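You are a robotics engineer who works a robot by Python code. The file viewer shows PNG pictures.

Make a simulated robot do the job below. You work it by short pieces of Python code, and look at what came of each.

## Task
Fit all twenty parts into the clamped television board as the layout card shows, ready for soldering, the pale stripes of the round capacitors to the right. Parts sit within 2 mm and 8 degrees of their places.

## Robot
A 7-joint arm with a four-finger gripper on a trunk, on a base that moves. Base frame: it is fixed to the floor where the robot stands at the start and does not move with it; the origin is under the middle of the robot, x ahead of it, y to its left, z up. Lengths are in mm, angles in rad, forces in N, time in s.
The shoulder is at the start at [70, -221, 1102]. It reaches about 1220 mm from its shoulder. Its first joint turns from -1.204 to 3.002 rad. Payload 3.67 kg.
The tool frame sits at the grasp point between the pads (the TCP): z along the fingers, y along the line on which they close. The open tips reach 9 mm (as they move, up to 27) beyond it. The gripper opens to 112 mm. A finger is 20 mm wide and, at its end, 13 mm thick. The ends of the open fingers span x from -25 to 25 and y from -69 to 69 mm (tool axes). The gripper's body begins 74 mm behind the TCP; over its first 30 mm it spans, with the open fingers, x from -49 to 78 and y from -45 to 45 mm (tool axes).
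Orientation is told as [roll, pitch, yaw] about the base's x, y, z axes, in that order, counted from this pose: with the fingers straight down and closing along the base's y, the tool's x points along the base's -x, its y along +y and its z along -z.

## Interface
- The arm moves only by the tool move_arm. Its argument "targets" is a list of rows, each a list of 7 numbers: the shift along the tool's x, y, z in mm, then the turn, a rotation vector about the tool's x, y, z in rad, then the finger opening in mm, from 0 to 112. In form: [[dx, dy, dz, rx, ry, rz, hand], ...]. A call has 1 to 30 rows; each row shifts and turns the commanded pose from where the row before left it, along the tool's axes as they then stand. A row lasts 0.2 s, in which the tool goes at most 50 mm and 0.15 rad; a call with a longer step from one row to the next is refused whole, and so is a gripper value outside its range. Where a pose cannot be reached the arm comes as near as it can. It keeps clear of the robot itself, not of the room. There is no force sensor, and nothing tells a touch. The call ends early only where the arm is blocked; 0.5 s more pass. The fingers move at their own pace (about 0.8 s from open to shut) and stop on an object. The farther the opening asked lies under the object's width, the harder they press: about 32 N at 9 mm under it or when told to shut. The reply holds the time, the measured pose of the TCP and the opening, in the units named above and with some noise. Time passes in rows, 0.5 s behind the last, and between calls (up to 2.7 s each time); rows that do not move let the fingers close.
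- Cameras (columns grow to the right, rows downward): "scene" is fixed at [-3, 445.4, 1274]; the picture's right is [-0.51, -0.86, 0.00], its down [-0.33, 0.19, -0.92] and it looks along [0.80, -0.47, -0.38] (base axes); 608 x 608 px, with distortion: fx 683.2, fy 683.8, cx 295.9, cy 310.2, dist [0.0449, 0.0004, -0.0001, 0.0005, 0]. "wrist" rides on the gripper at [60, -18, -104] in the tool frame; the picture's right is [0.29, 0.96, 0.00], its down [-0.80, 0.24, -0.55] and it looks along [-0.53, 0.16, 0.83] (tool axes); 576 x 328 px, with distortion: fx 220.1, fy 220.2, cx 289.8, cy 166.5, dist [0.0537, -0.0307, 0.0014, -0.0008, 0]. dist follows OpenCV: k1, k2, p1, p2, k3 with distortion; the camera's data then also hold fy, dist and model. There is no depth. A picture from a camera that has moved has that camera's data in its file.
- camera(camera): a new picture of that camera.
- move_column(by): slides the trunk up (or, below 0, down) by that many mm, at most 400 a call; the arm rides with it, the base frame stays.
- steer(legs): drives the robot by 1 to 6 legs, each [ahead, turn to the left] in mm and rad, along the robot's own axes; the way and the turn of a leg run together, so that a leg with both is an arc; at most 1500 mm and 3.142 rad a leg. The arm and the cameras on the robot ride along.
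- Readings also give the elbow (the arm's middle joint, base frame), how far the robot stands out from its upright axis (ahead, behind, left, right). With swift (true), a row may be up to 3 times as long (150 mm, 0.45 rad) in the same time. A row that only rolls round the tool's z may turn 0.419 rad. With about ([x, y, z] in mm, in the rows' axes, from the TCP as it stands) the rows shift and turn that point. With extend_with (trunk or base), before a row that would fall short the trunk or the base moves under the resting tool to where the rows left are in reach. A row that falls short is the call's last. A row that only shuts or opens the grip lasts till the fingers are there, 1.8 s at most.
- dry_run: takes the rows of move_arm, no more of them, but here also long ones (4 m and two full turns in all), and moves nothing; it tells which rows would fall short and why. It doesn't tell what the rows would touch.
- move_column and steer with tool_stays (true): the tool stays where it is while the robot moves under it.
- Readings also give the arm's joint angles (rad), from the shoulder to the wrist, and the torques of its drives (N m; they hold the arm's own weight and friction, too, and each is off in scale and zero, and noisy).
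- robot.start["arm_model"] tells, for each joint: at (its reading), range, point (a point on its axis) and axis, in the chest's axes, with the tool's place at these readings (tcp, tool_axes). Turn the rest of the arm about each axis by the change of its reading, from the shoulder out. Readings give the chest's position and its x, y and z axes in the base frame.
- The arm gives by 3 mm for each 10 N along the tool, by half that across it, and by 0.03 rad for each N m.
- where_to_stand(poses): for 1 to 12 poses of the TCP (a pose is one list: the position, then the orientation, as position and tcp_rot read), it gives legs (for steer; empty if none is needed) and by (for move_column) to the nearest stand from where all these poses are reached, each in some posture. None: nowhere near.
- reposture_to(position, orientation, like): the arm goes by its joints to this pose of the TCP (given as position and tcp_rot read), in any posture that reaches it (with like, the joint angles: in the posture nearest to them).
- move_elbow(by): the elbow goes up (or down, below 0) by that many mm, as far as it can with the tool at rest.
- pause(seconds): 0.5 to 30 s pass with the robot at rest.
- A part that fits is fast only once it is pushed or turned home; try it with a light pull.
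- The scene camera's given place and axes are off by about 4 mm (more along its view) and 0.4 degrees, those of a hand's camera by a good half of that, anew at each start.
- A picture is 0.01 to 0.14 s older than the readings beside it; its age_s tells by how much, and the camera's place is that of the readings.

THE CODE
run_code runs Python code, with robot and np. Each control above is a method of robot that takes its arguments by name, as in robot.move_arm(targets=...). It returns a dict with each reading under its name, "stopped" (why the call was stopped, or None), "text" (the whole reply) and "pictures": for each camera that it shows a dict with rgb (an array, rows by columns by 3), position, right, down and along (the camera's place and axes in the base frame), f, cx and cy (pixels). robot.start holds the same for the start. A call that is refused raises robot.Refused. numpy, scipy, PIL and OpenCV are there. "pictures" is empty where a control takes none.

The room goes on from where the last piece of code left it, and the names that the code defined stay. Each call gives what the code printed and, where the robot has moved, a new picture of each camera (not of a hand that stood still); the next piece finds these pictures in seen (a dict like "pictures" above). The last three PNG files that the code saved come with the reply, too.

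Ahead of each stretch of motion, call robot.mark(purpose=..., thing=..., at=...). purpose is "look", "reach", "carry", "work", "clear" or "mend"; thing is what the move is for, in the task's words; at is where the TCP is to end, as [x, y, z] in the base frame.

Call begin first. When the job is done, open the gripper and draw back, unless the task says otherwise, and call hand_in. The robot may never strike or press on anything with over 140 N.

Request:
begin()

```text
The code runs in /workdir/runs/start0.
time_s: 0.0
position: [511.0, 166.5, 1110.1]
tcp_rot: [0.0, 0.0, -0.001]
grip_width: 112.1
joint angles: [2.26, 0.23, 1.363, 1.929, 2.203, 1.335, -1.593]
joint torques: [35.49, 8.99, 16.73, -7.7, -0.37, -0.07, 0.4]
elbow: [471.3, -302.3, 1423.8]
trunk travel left (down, up): [-550.0, 290.0]
robot x, y, heading: [0.8, -2.6, -0.001]
stands out: [582.0, 280.0, 300.0, 380.0]
chest position: [0.5, 0.1, 1101.4]
chest axes: [[1.0, 0.0, -0.0002], [0.0, 1.0, 0.0002], [0.0002, -0.0002, 1.0]]
at 0 s; pictures: scene, wrist
```

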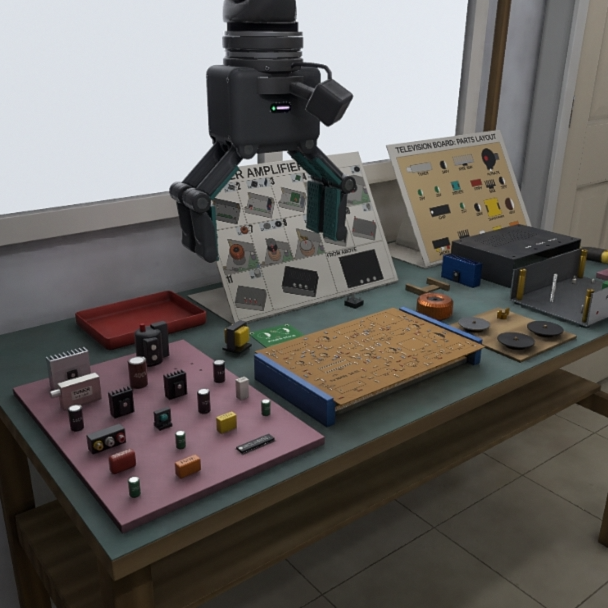

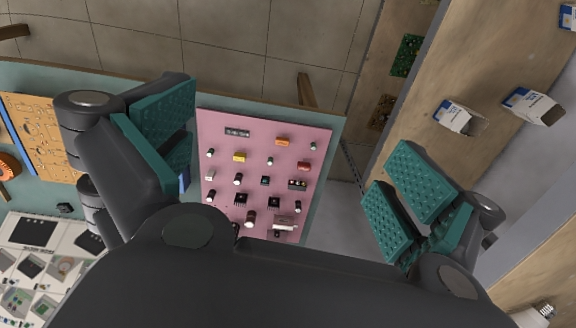

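```python
import numpy as np, cv2, json, os
from PIL import Image
def show(k,v,ind=0):
    if isinstance(v,dict):
        print(' '*ind+k+':')
        for a,b in v.items(): show(str(a),b,ind+2)
    elif isinstance(v,np.ndarray) and v.size>50: print(' '*ind+k,v.shape)
    else: print(' '*ind+k,v)
show('start',robot.start)
print([m for m in dir(robot) if not m.startswith('_')])
print(os.listdir('.'))
s=robot.start['pictures']['scene']['rgb']
Image.fromarray(s[120:290,370:540]).resize((1190,1190),Image.LANCZOS).save('a.png')
Image.fromarray(s[300:540,0:340]).resize((1360,960),Image.LANCZOS).save('b.png')
Image.fromarray(s[270:440,220:500]).resize((1400,850),Image.LANCZOS).save('c.png')
```

```text
start:
  stopped None
  text time_s: 0.0
position: [511.0, 166.5, 1110.1]
tcp_rot: [0.0, 0.0, -0.001]
grip_width: 112.1
joint angles: [2.26, 0.23, 1.363, 1.929, 2.203, 1.335, -1.593]
joint torques: [35.49, 8.99, 16.73, -7.7, -0.37, -0.07, 0.4]
elbow: [471.3, -302.3, 1423.8]
trunk travel left (down, up): [-550.0, 290.0]
robot x, y, heading: [0.8, -2.6, -0.001]
stands out: [582.0, 280.0, 300.0, 380.0]
chest position: [0.5, 0.1, 1101.4]
chest axes: [[1.0, 0.0, -0.0002], [0.0, 1.0, 0.0002], [0.0002, -0.0002, 1.0]]
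  time_s 0.0
  position [511.0, 166.5, 1110.1]
  tcp_rot [0.0, 0.0, -0.001]
  grip_width 112.1
  joint angles [2.26, 0.23, 1.363, 1.929, 2.203, 1.335, -1.593]
  joint torques [35.49, 8.99, 16.73, -7.7, -0.37, -0.07, 0.4]
  elbow [471.3, -302.3, 1423.8]
  trunk travel left (down, up) [-550.0, 290.0]
  robot x, y, heading [0.8, -2.6, -0.001]
  stands out [582.0, 280.0, 300.0, 380.0]
  chest position [0.5, 0.1, 1101.4]
  chest axes [[1.0, 0.0, -0.0002], [0.0, 1.0, 0.0002], [0.0002, -0.0002, 1.0]]
  pictures:
    scene:
      position [  -3.   445.4 1274. ]
      right [-0.5057 -0.8627  0.    ]
      down [-0.3315  0.1944 -0.9232]
      along [ 0.7964 -0.4669 -0.3843]
      f 683.2
      cx 295.9
      cy 310.2
      fy 683.8
      dist [ 0.0449  0.0004 -0.0001  0.0005  0.    ]
      model radial
      age_s 0.091
      rgb (608, 608, 3)
    wrist:
      position [ 450.3  148.6 1213.1]
      right [-0.2886  0.9574  0.0022]
      down [0.797  0.239  0.5545]
      along [ 0.5304  0.1618 -0.8322]
      f 220.1
      cx 289.8
      cy 166.5
      fy 220.2
      dist [ 0.0537 -0.0307  0.0014 -0.0008  0.    ]
      model radial
      age_s 0.028
      rgb (328, 576, 3)
  arm_model:
    at [2.25985, 0.22969, 1.36258, 1.92859, 2.20226, 1.33448, -1.59261]
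    range [[-1.15192, 2.96706], [-0.40143, 2.56563], [-2.56563, 2.56563], [0.03491, 2.51327], [-2.86234, 2.86234], [-2.00713, 2.00713], [-3.00197, 3.00197]]
    point [[69.8, -136.0, 0.1], [69.8, -221.3, 0.1], [187.0, -256.8, 96.7], [471.7, -304.7, 321.5], [504.5, -151.0, 306.6], [511.3, 166.3, 230.3], [511.3, 166.3, 175.3]]
    axis [[0.0, -1.0, 0.0002], [0.6359, -0.0001, -0.7717], [0.7515, -0.2275, 0.6193], [-0.5859, 0.2014, 0.785], [0.0209, 0.9721, -0.2338], [-0.9998, 0.0215, 0.0002], [-0.0002, 0.0004, -1.0]]
    slides [False, False, False, False, False, False, False]
    tcp [511.3, 166.4, 8.8]
    tool_axes [[-1.0, -0.0004, 0.0002], [-0.0004, 1.0, 0.0004], [-0.0002, 0.0004, -1.0]]
['Refused', 'start']
['now.json', '.link', '.new', '.mark', '.shown', 'printed.txt', 'pics']
at 0 s; pictures: a.png, b.png, c.png
```

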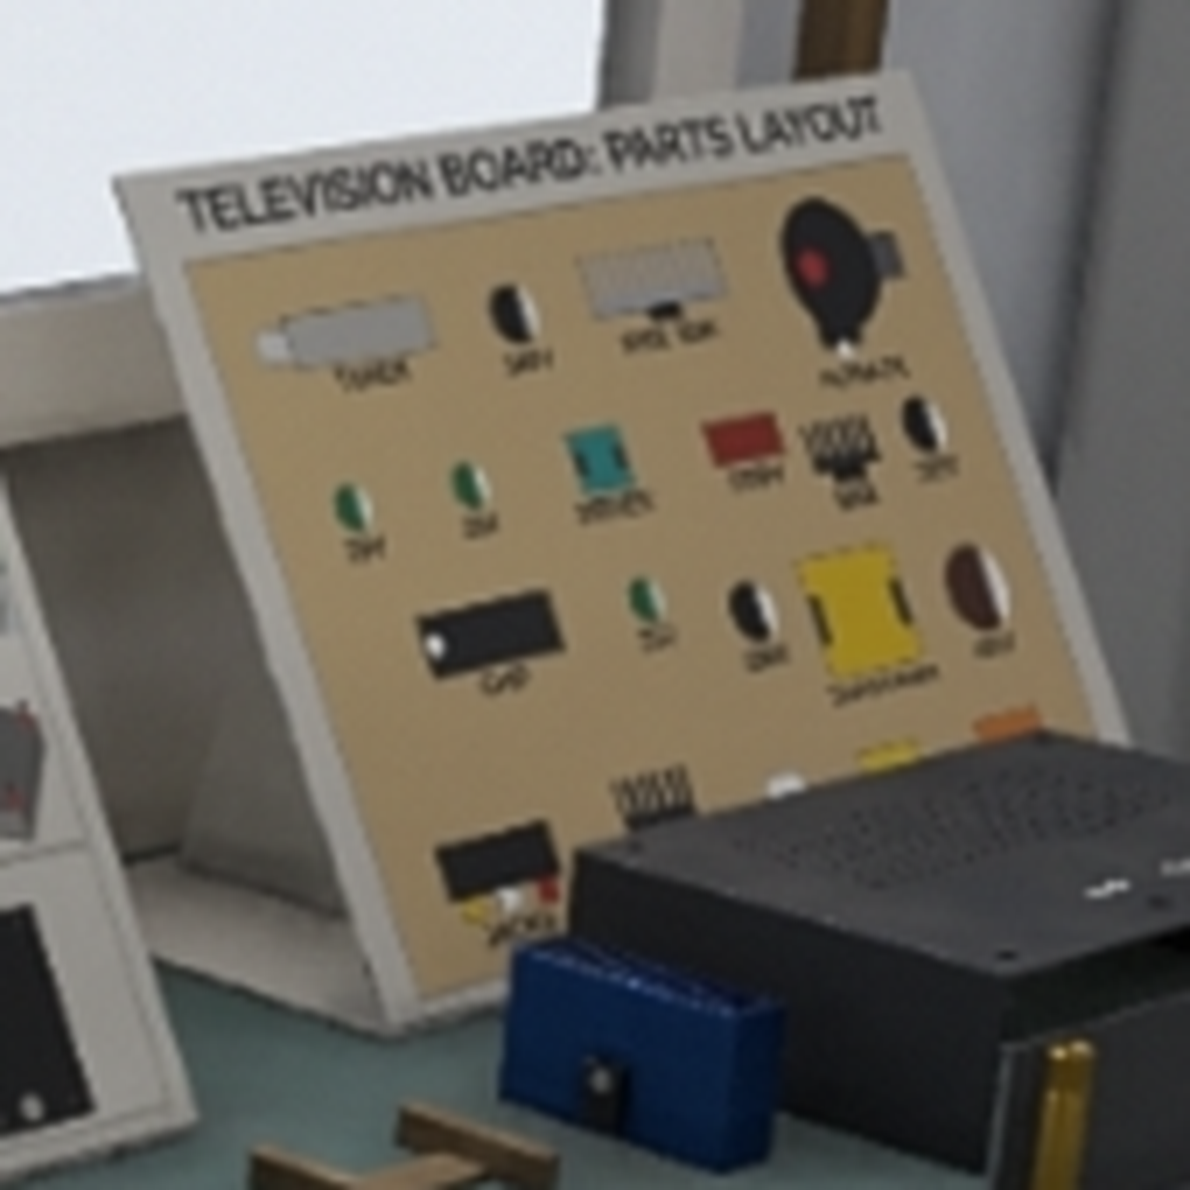

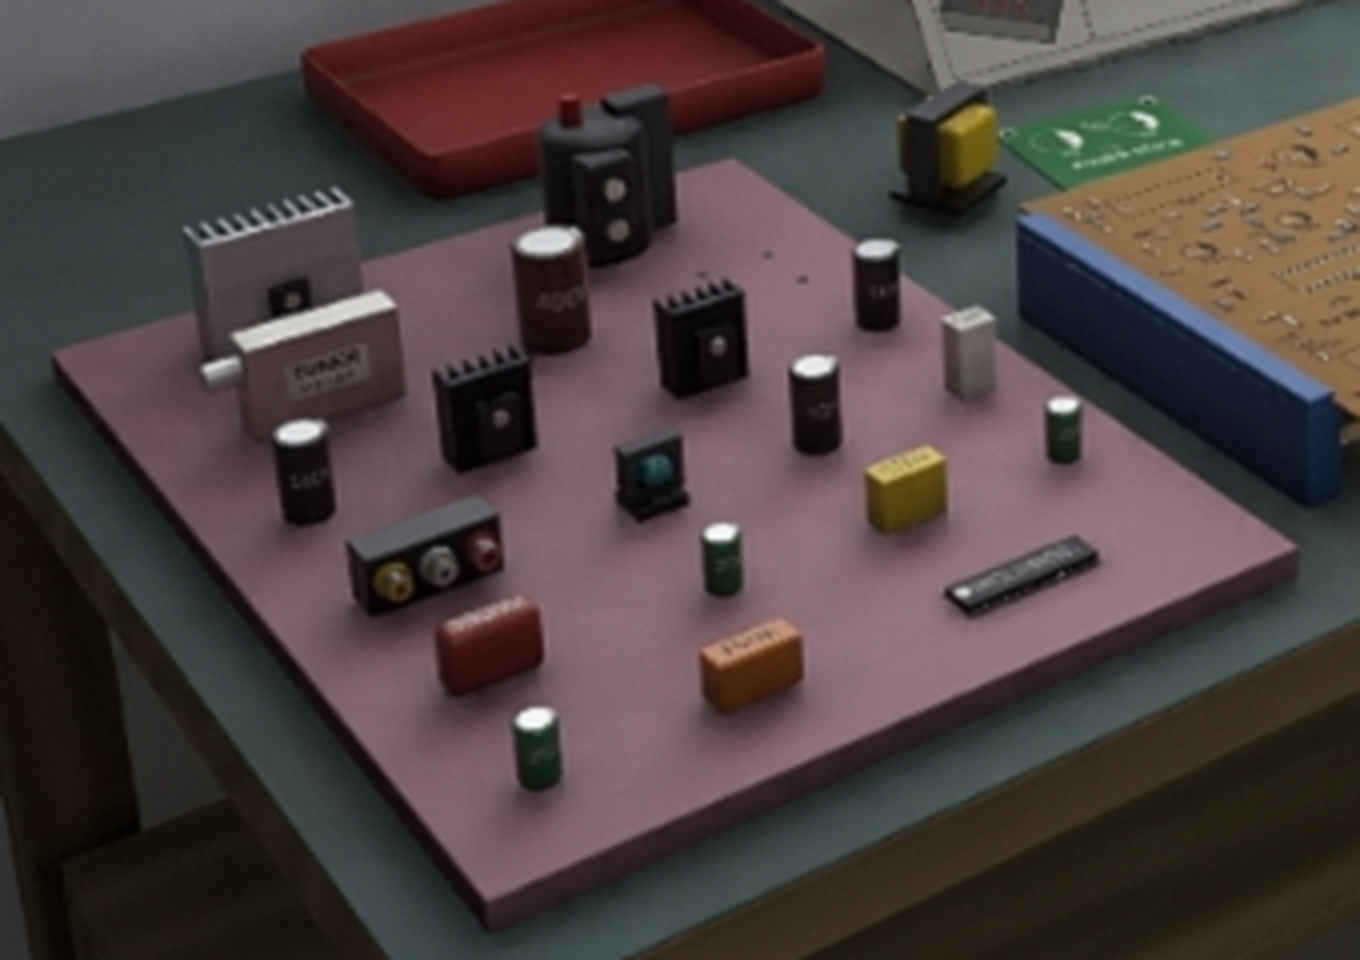

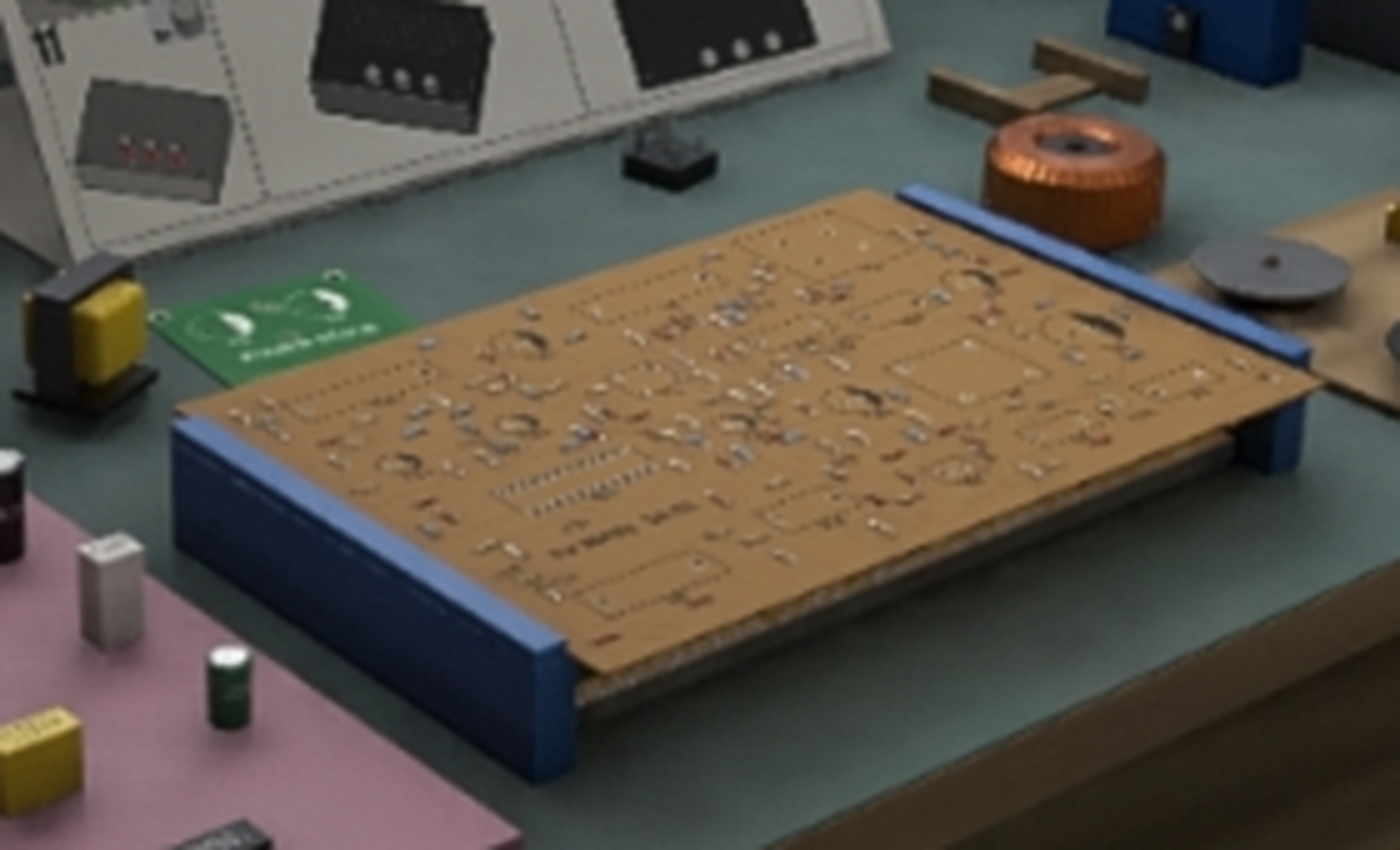

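```python
from scipy.spatial.transform import Rotation as Rot
def grab(cam,n=8):
    ims=[];ps=[]
    for i in range(n):
        r=robot.camera(camera=cam); p=r['pictures'][cam]; ims.append(p['rgb'].astype(np.float32)); ps.append(p)
    p=dict(ps[-1]); p['rgb']=np.mean(ims,0); 
    for k in ['position','right','down','along']:
        p[k]=np.mean([np.array(q[k],float) for q in ps],0)
    p['all']=ps
    return p,r
S0,r=grab('scene',12)
print(r['text'])
W0,r=grab('wrist',12)
print(r['text'])
print([q['position'] for q in W0['all']])
def u8(a): return np.clip(a,0,255).astype(np.uint8)
def crop(p,x0,y0,x1,y1,s,name,gain=1.0,gam=1.0):
    a=p['rgb'][y0:y1,x0:x1].astype(np.float32)
    a=255*(np.clip(a*gain/255,0,1))**gam
    a=cv2.resize(a,None,fx=s,fy=s,interpolation=cv2.INTER_CUBIC)
    Image.fromarray(u8(a)).save(name)
crop(S0,380,120,540,280,8,'a.png')
crop(S0,0,300,300,540,5,'b.png',1.3,0.8)
crop(W0,170,90,350,260,7,'c.png',1.1,0.9)
```

```text
taken
taken
[array([ 450.3,  148.6, 1213.1]), array([ 450.3,  148.6, 1213.1]), array([ 450.3,  148.6, 1213.1]), array([ 450.3,  148.6, 1213.1]), array([ 450.3,  148.6, 1213.1]), array([ 450.3,  148.6, 1213.1]), array([ 450.3,  148.6, 1213.1]), array([ 450.3,  148.6, 1213.1]), array([ 450.3,  148.6, 1213.1]), array([ 450.3,  148.6, 1213.1]), array([ 450.3,  148.6, 1213.1]), array([ 450.3,  148.6, 1213.1])]
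at 0 s; pictures: a.png, b.png, c.png
```

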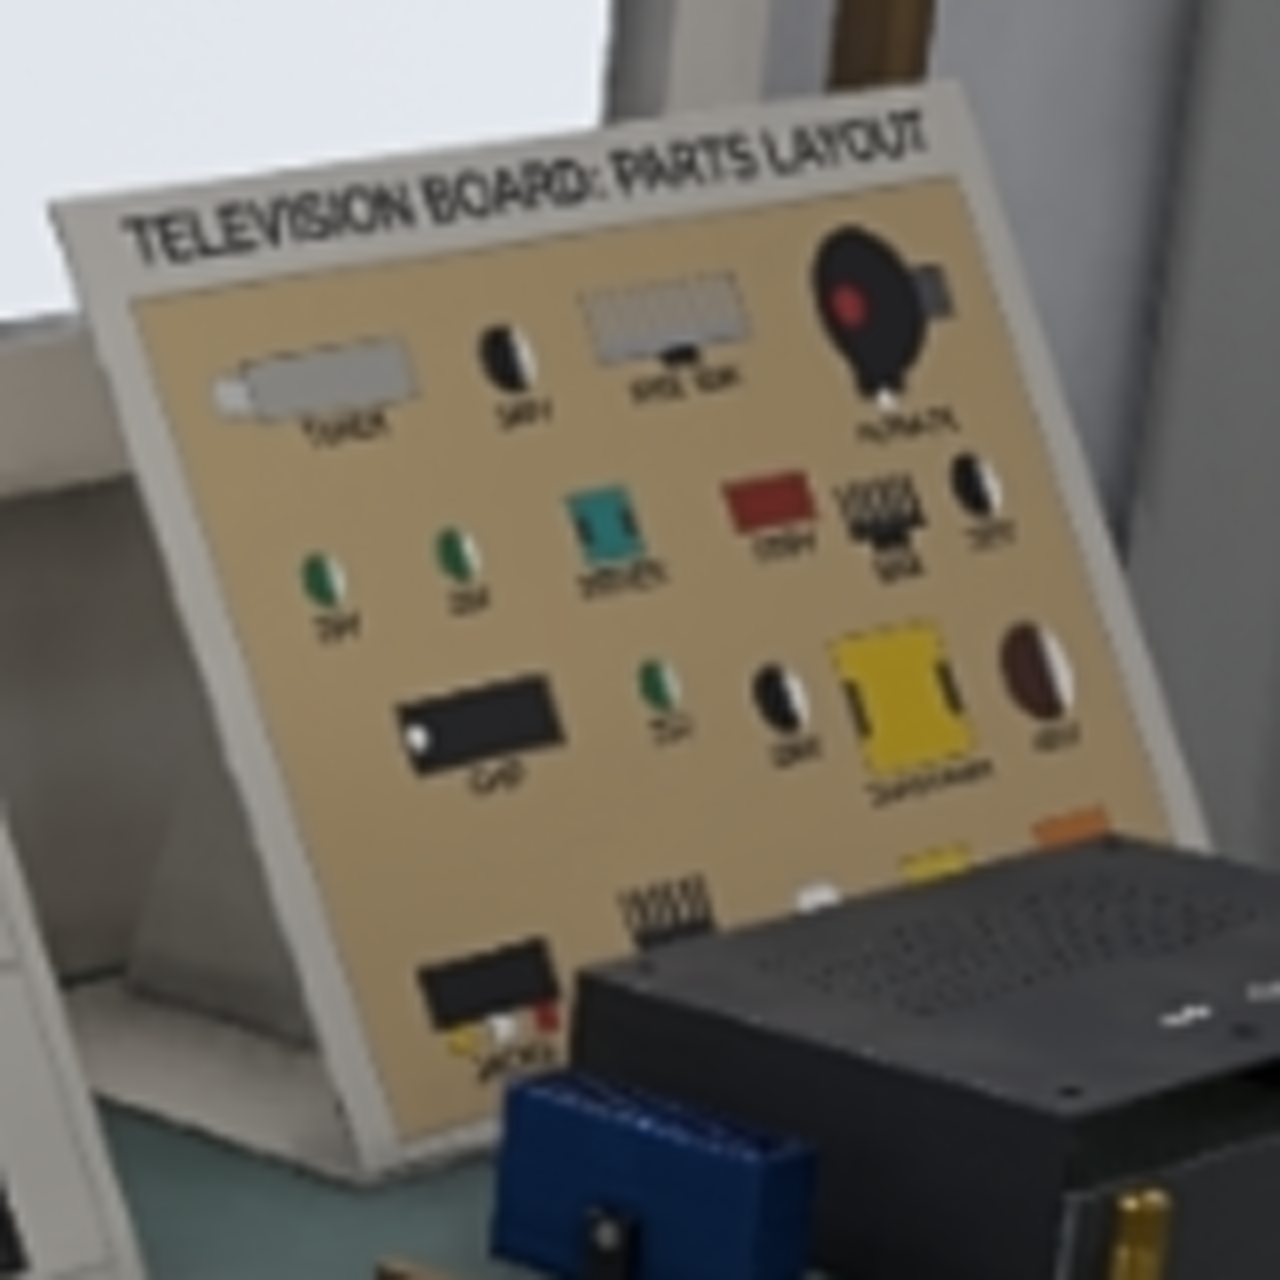

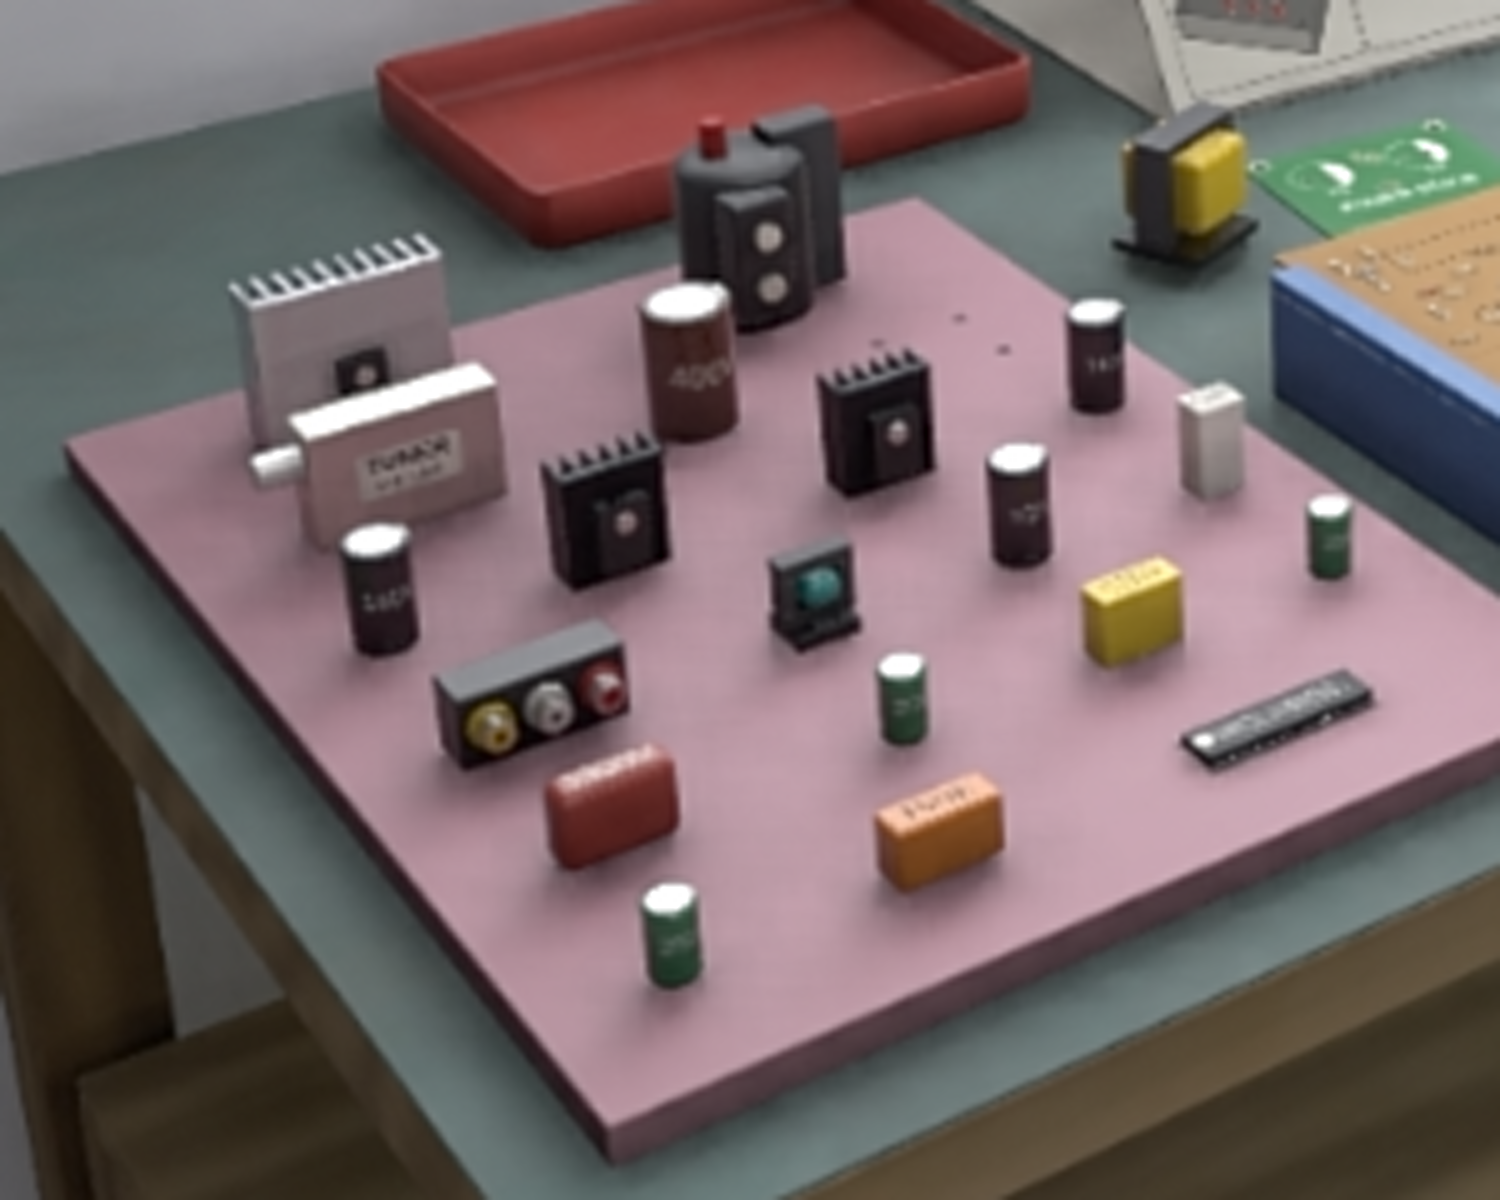

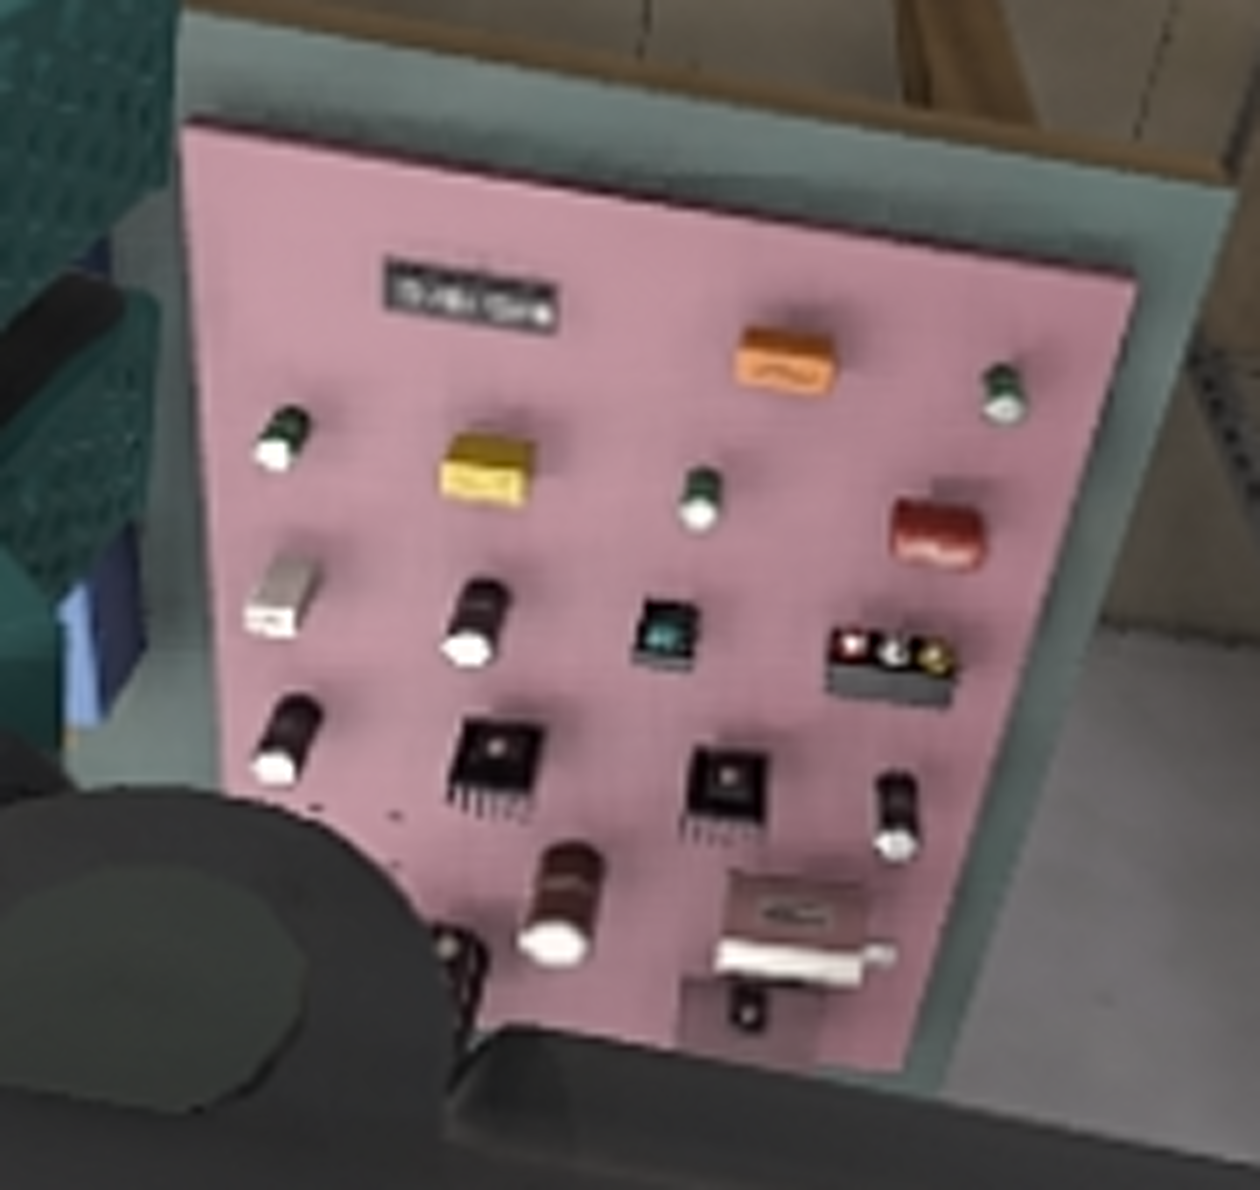

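```python
def camR(p):
    R=np.array([p['right'],p['down'],p['along']],float)
    u,s,vt=np.linalg.svd(R); return u@vt
def Kof(p): return np.array([[p['f'],0,p['cx']],[0,p['fy'],p['cy']],[0,0,1.]])
def proj(p,X):
    X=np.asarray(X,float); sh=X.shape[:-1]
    Y=(X.reshape(-1,3)-p['position'])@camR(p).T
    z=np.maximum(Y[:,2],1e-3); x=Y[:,0]/z; y=Y[:,1]/z
    k1,k2,p1,p2,k3=p['dist']; r2=x*x+y*y
    r2c=np.minimum(r2,2.6)
    d=1+k1*r2c+k2*r2c**2+k3*r2c**3
    xd=x*d+2*p1*x*y+p2*(r2+2*x*x); yd=y*d+p1*(r2+2*y*y)+2*p2*x*y
    return np.stack([p['f']*xd+p['cx'],p['fy']*yd+p['cy']],-1).reshape(*sh,2)
def ray(p,uv):
    uv=np.asarray(uv,float).reshape(-1,1,2)
    n=cv2.undistortPointsIter(uv,Kof(p),np.array(p['dist'],float),None,None,(cv2.TERM_CRITERIA_COUNT|cv2.TERM_CRITERIA_EPS,50,1e-9)).reshape(-1,2)
    d=np.c_[n,np.ones(len(n))]@camR(p); d/=np.linalg.norm(d,axis=1,keepdims=True)
    return d if len(d)>1 else d[0]
def onz(p,uv,z):
    d=ray(p,uv); t=(z-p['position'][2])/d[...,2]
    return p['position']+d*np.asarray(t)[...,None]
def tri(obs):
    A=np.zeros((3,3));b=np.zeros(3)
    for p,uv in obs:
        d=ray(p,uv); M=np.eye(3)-np.outer(d,d); A+=M; b+=M@p['position']
    X=np.linalg.solve(A,b)
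    return X,[np.round(proj(p,X)-uv,2) for p,uv in obs]
def cp(x,y,x0,y0,s): return np.array([(x+.5)/s-.5+x0,(y+.5)/s-.5+y0])
np.set_printoptions(precision=2,suppress=True,linewidth=160)
sb=lambda x,y:cp(x,y,0,300,5); wc=lambda x,y:cp(x,y,170,90,7)
for n,a,b in [('matNL',sb(612,1125),wc(1137,282)),('matNR',cp(1298,548,0,300,4),wc(183,128)),('matFL',sb(66,445),wc(903,1072)),
  ('green1',sb(670,897),wc(1004,405)),('green2',sb(902,665),wc(700,513)),('green3',sb(1330,506),wc(273,453)),
  ('blk1',sb(376,541),wc(895,843)),('blk2',sb(1018,458),wc(468,649)),('blk3',sb(1096,312),wc(275,767)),('brown',sb(686,302),wc(556,943)),('dot',sb(1206,740),wc(541,314)),('hole',sb(1003,350),wc(315,807))]:
    print(n,*tri([(S0,a),(W0,b)]))
def ortho(p,xr,yr,z,s,name=None,gain=1.0,gam=1.0,grid=None):
    # picture: up = +x, left = +y
    xs=xr[1]-(np.arange(int((xr[1]-xr[0])*s))+.5)/s; ys=yr[1]-(np.arange(int((yr[1]-yr[0])*s))+.5)/s
    Y,X=np.meshgrid(ys,xs); uv=proj(p,np.stack([X,Y,np.full_like(X,z)],-1)).astype(np.float32)
    a=cv2.remap(p['rgb'].astype(np.float32),uv[...,0],uv[...,1],cv2.INTER_CUBIC)
    if name:
        b=u8(255*(np.clip(a*gain/255,0,1))**gam).copy()
        if grid:
            for x in np.arange(np.ceil(xr[0]/grid)*grid,xr[1],grid):
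                r_=int((xr[1]-x)*s); cv2.line(b,(0,r_),(12,r_),(255,255,0),1); cv2.putText(b,'%d'%x,(14,r_+4),0,0.4,(255,255,0),1)
            for y in np.arange(np.ceil(yr[0]/grid)*grid,yr[1],grid):
                c_=int((yr[1]-y)*s); cv2.line(b,(c_,0),(c_,12),(255,255,0),1); cv2.putText(b,'%d'%y,(c_-12,24),0,0.4,(255,255,0),1)
        Image.fromarray(b).save(name)
    return a
```

```text
matNL [619.68 300.19 762.03] [array([2.42, 1.06]), array([0.71, 1.1 ])]
matNR [656.56  10.35 760.45] [array([2.65, 0.  ]), array([1.48, 1.27])]
matFL [1015.26  349.94  757.33] [array([0.61, 0.59]), array([0.15, 0.4 ])]
green1 [664.   270.21 782.48] [array([2.94, 1.36]), array([0.92, 1.42])]
green2 [731.81 186.92 781.23] [array([2.22, 0.93]), array([0.76, 1.11])]
green3 [749.56  50.11 780.15] [array([2.52, 0.48]), array([1.18, 1.2 ])]
blk1 [850.01 292.55 789.64] [array([1.59, 1.19]), array([0.45, 0.92])]
blk2 [803.77 122.92 789.6 ] [array([2.04, 0.84]), array([0.76, 1.05])]
blk3 [878.03  64.87 788.83] [array([1.88, 0.76]), array([0.75, 0.99])]
brown [929.69 179.03 798.82] [array([1.32, 0.93]), array([0.39, 0.82])]
dot [683.94 122.25 764.26] [array([2.56, 0.6 ]), array([1.02, 1.21])]
hole [930.13  75.49 754.55] [array([2.04, 0.92]), array([0.74, 1.06])]
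at 0 s; pictures: none, as the robot has not moved
```

```python
sc=lambda x,y:cp(x,y,220,270,5)
for z in [745,750]:
    print('clamp foot',onz(S0,sc(535,783),z),onz(S0,sc(178,545),z))
for z in [785,790,795]:
    print(z,[onz(S0,sc(*q),z) for q in [(603,672),(1320,382),(865,190),(175,410),(535,652)]])
ortho(S0,(650,1050),(-420,40),790,3,'a.png',grid=50)
ortho(S0,(560,1200),(-450,400),760,1.6,'b.png',grid=50,gain=1.2,gam=.85)
# card
ca=lambda x,y:cp(x,y,380,120,8)
src=np.float32([ca(132,300),ca(955,178),ca(400,1140)])
crop(W0,0,60,130,328,5,'c.png')
print(onz(S0,sb(1185,262),748))
```

```text
clamp foot [699.06 -17.03 745.  ] [877.64   5.77 745.  ]
clamp foot [692.42 -12.66 750.  ] [869.31   9.92 750.  ]
785 [array([684.59, -29.54, 785.  ]), array([ 721.49, -338.01,  785.  ]), array([ 929.53, -311.72,  785.  ]), array([893.43,  -2.28, 785.  ]), array([703.49, -19.09, 785.  ])]
790 [array([677.56, -24.68, 790.  ]), array([ 714.08, -330.  ,  790.  ]), array([ 919.99, -303.98,  790.  ]), array([884.26,   2.3 , 790.  ]), array([696.26, -14.34, 790.  ])]
795 [array([670.53, -19.83, 795.  ]), array([ 706.68, -321.99,  795.  ]), array([ 910.46, -296.24,  795.  ]), array([875.09,   6.88, 795.  ]), array([689.04,  -9.59, 795.  ])]
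[975.76  -8.33 748.  ]
at 0 s; pictures: a.png, b.png, c.png
```

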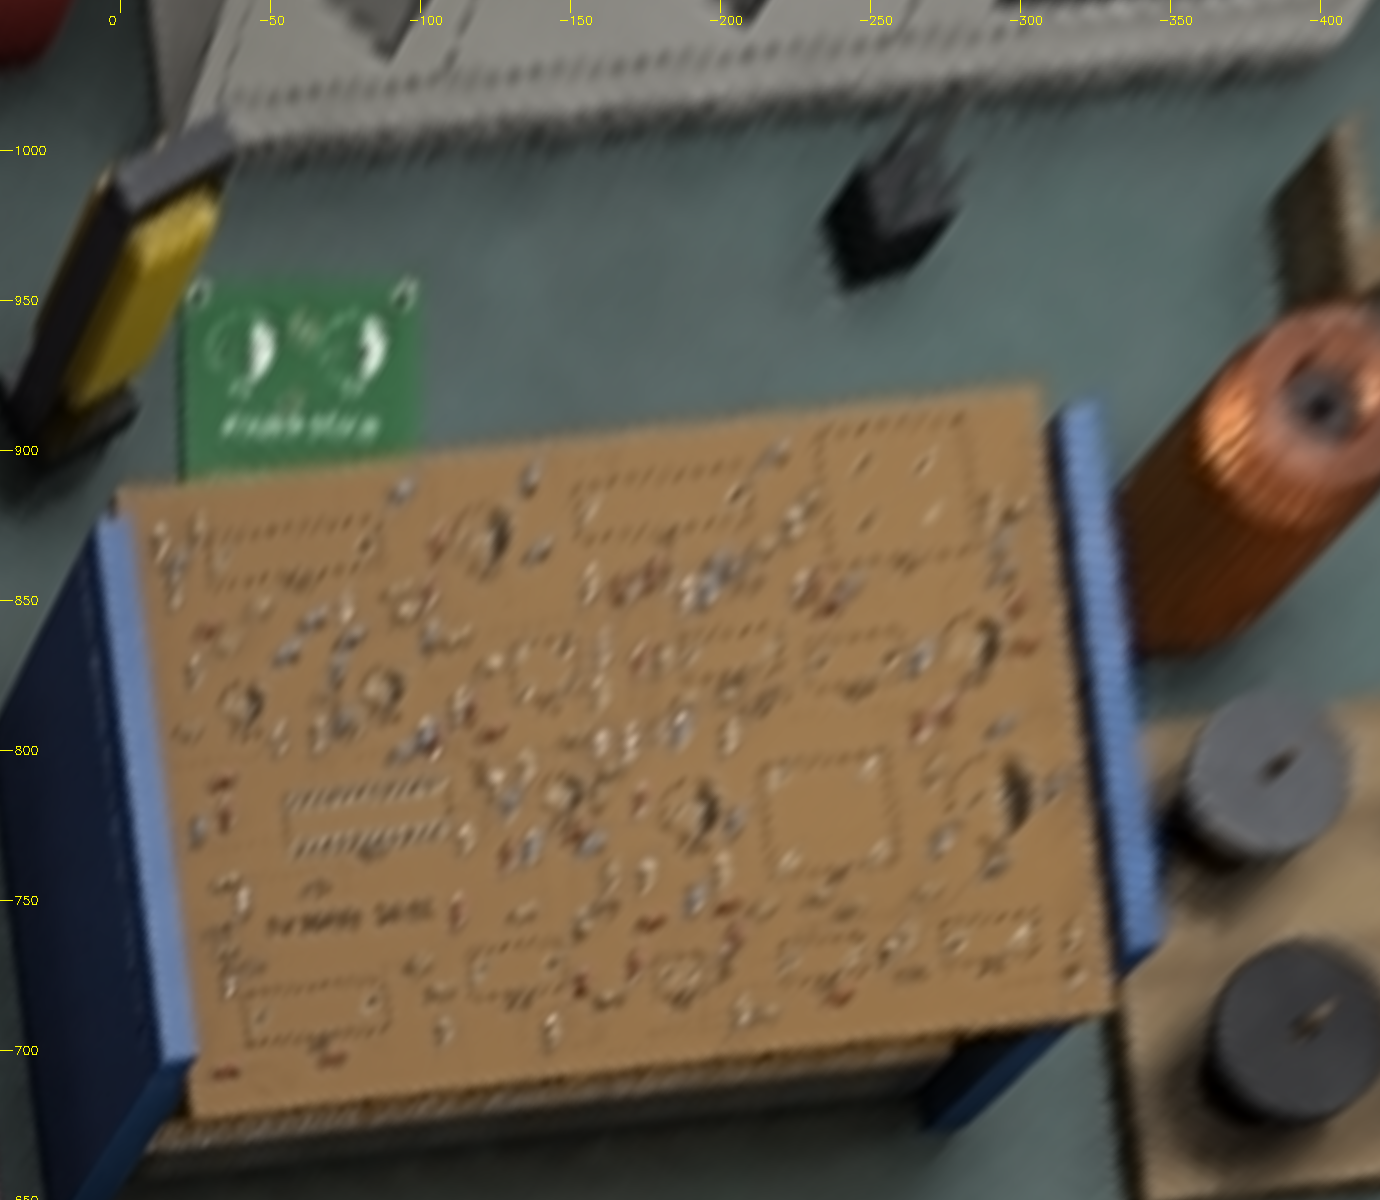

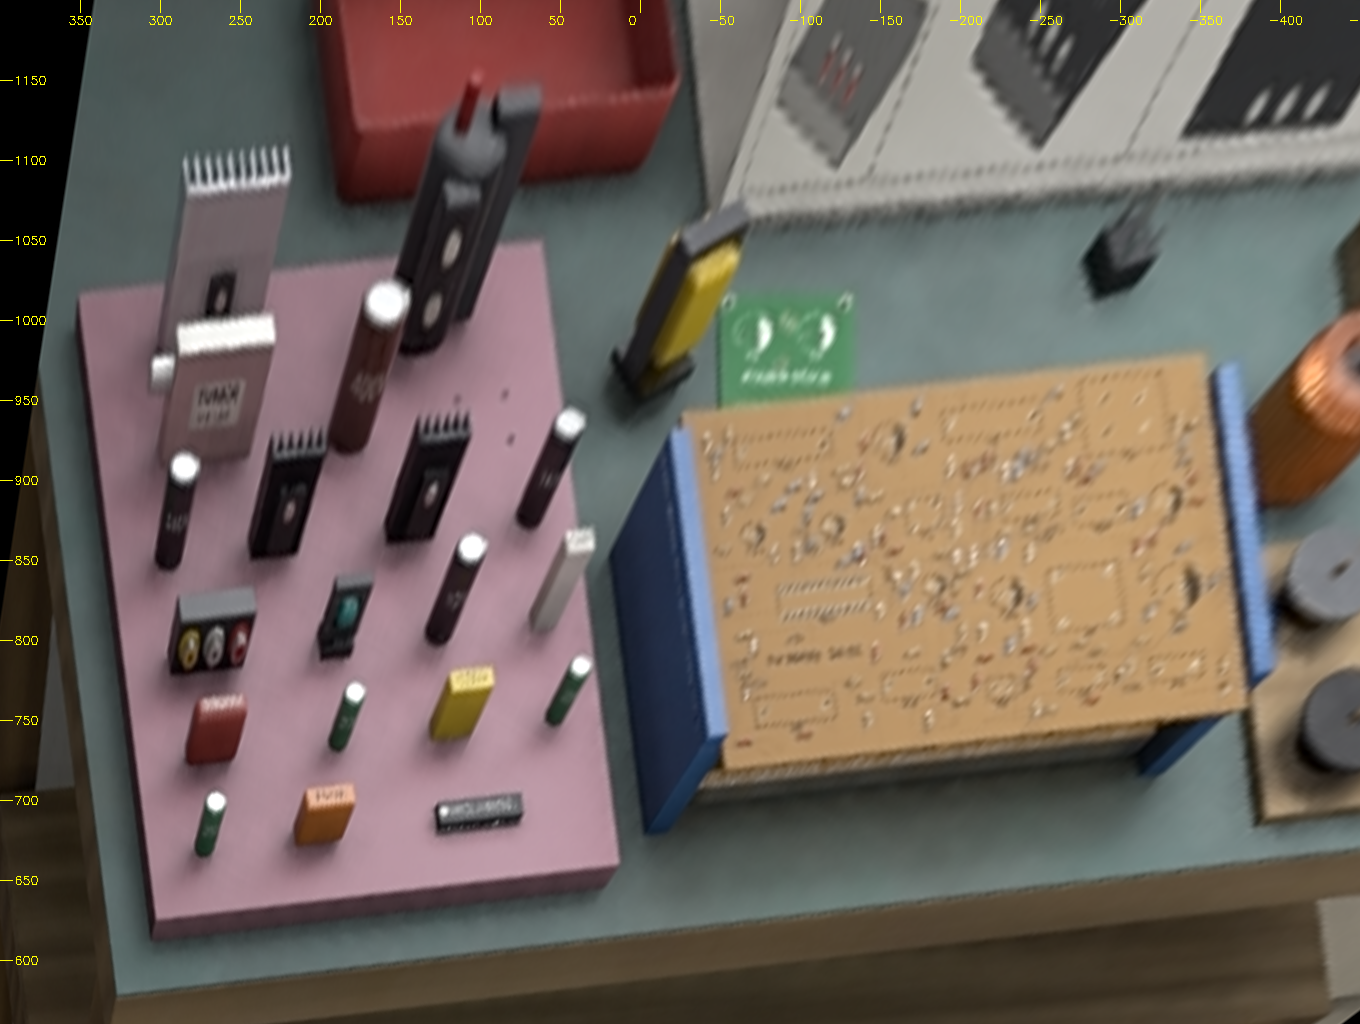

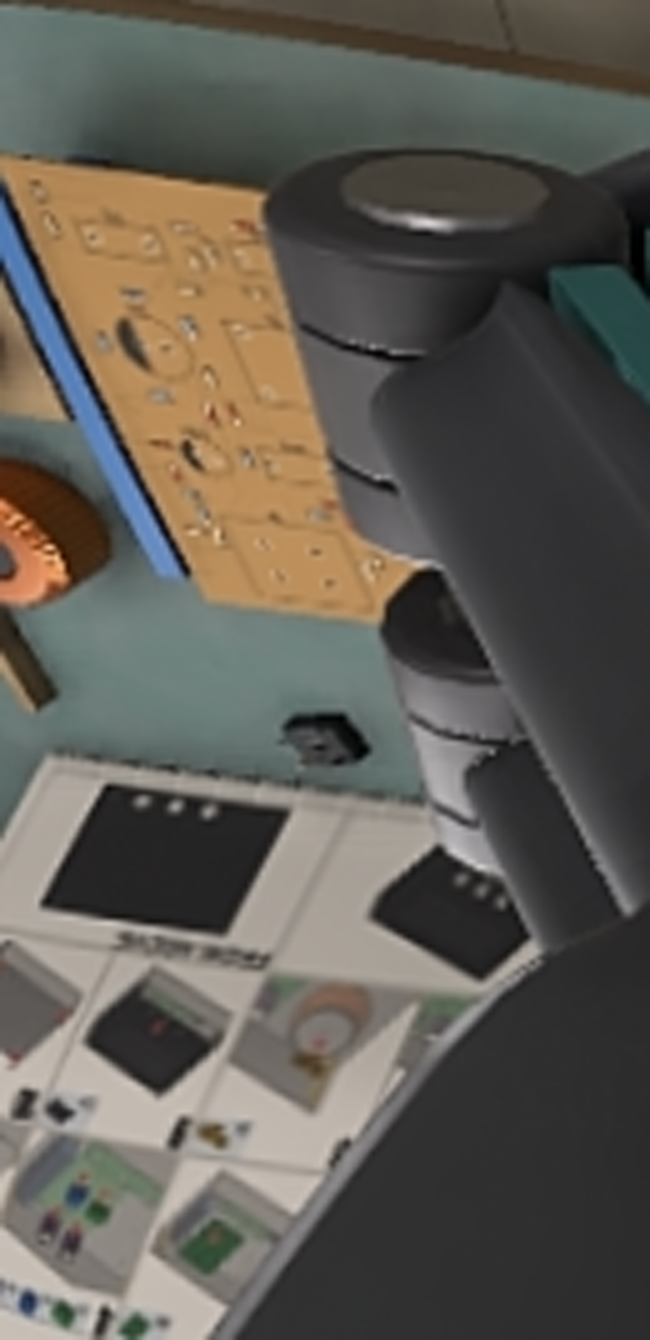

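```python
crop(W0,340,120,520,300,7,'a.png',1.5,0.8)
crop(S0,160,0,370,280,5,'b.png',1.5,0.7)
crop(W0,40,60,220,250,7,'c.png',1.5,0.8)
```

```text
at 0 s; pictures: a.png, b.png, c.png
```

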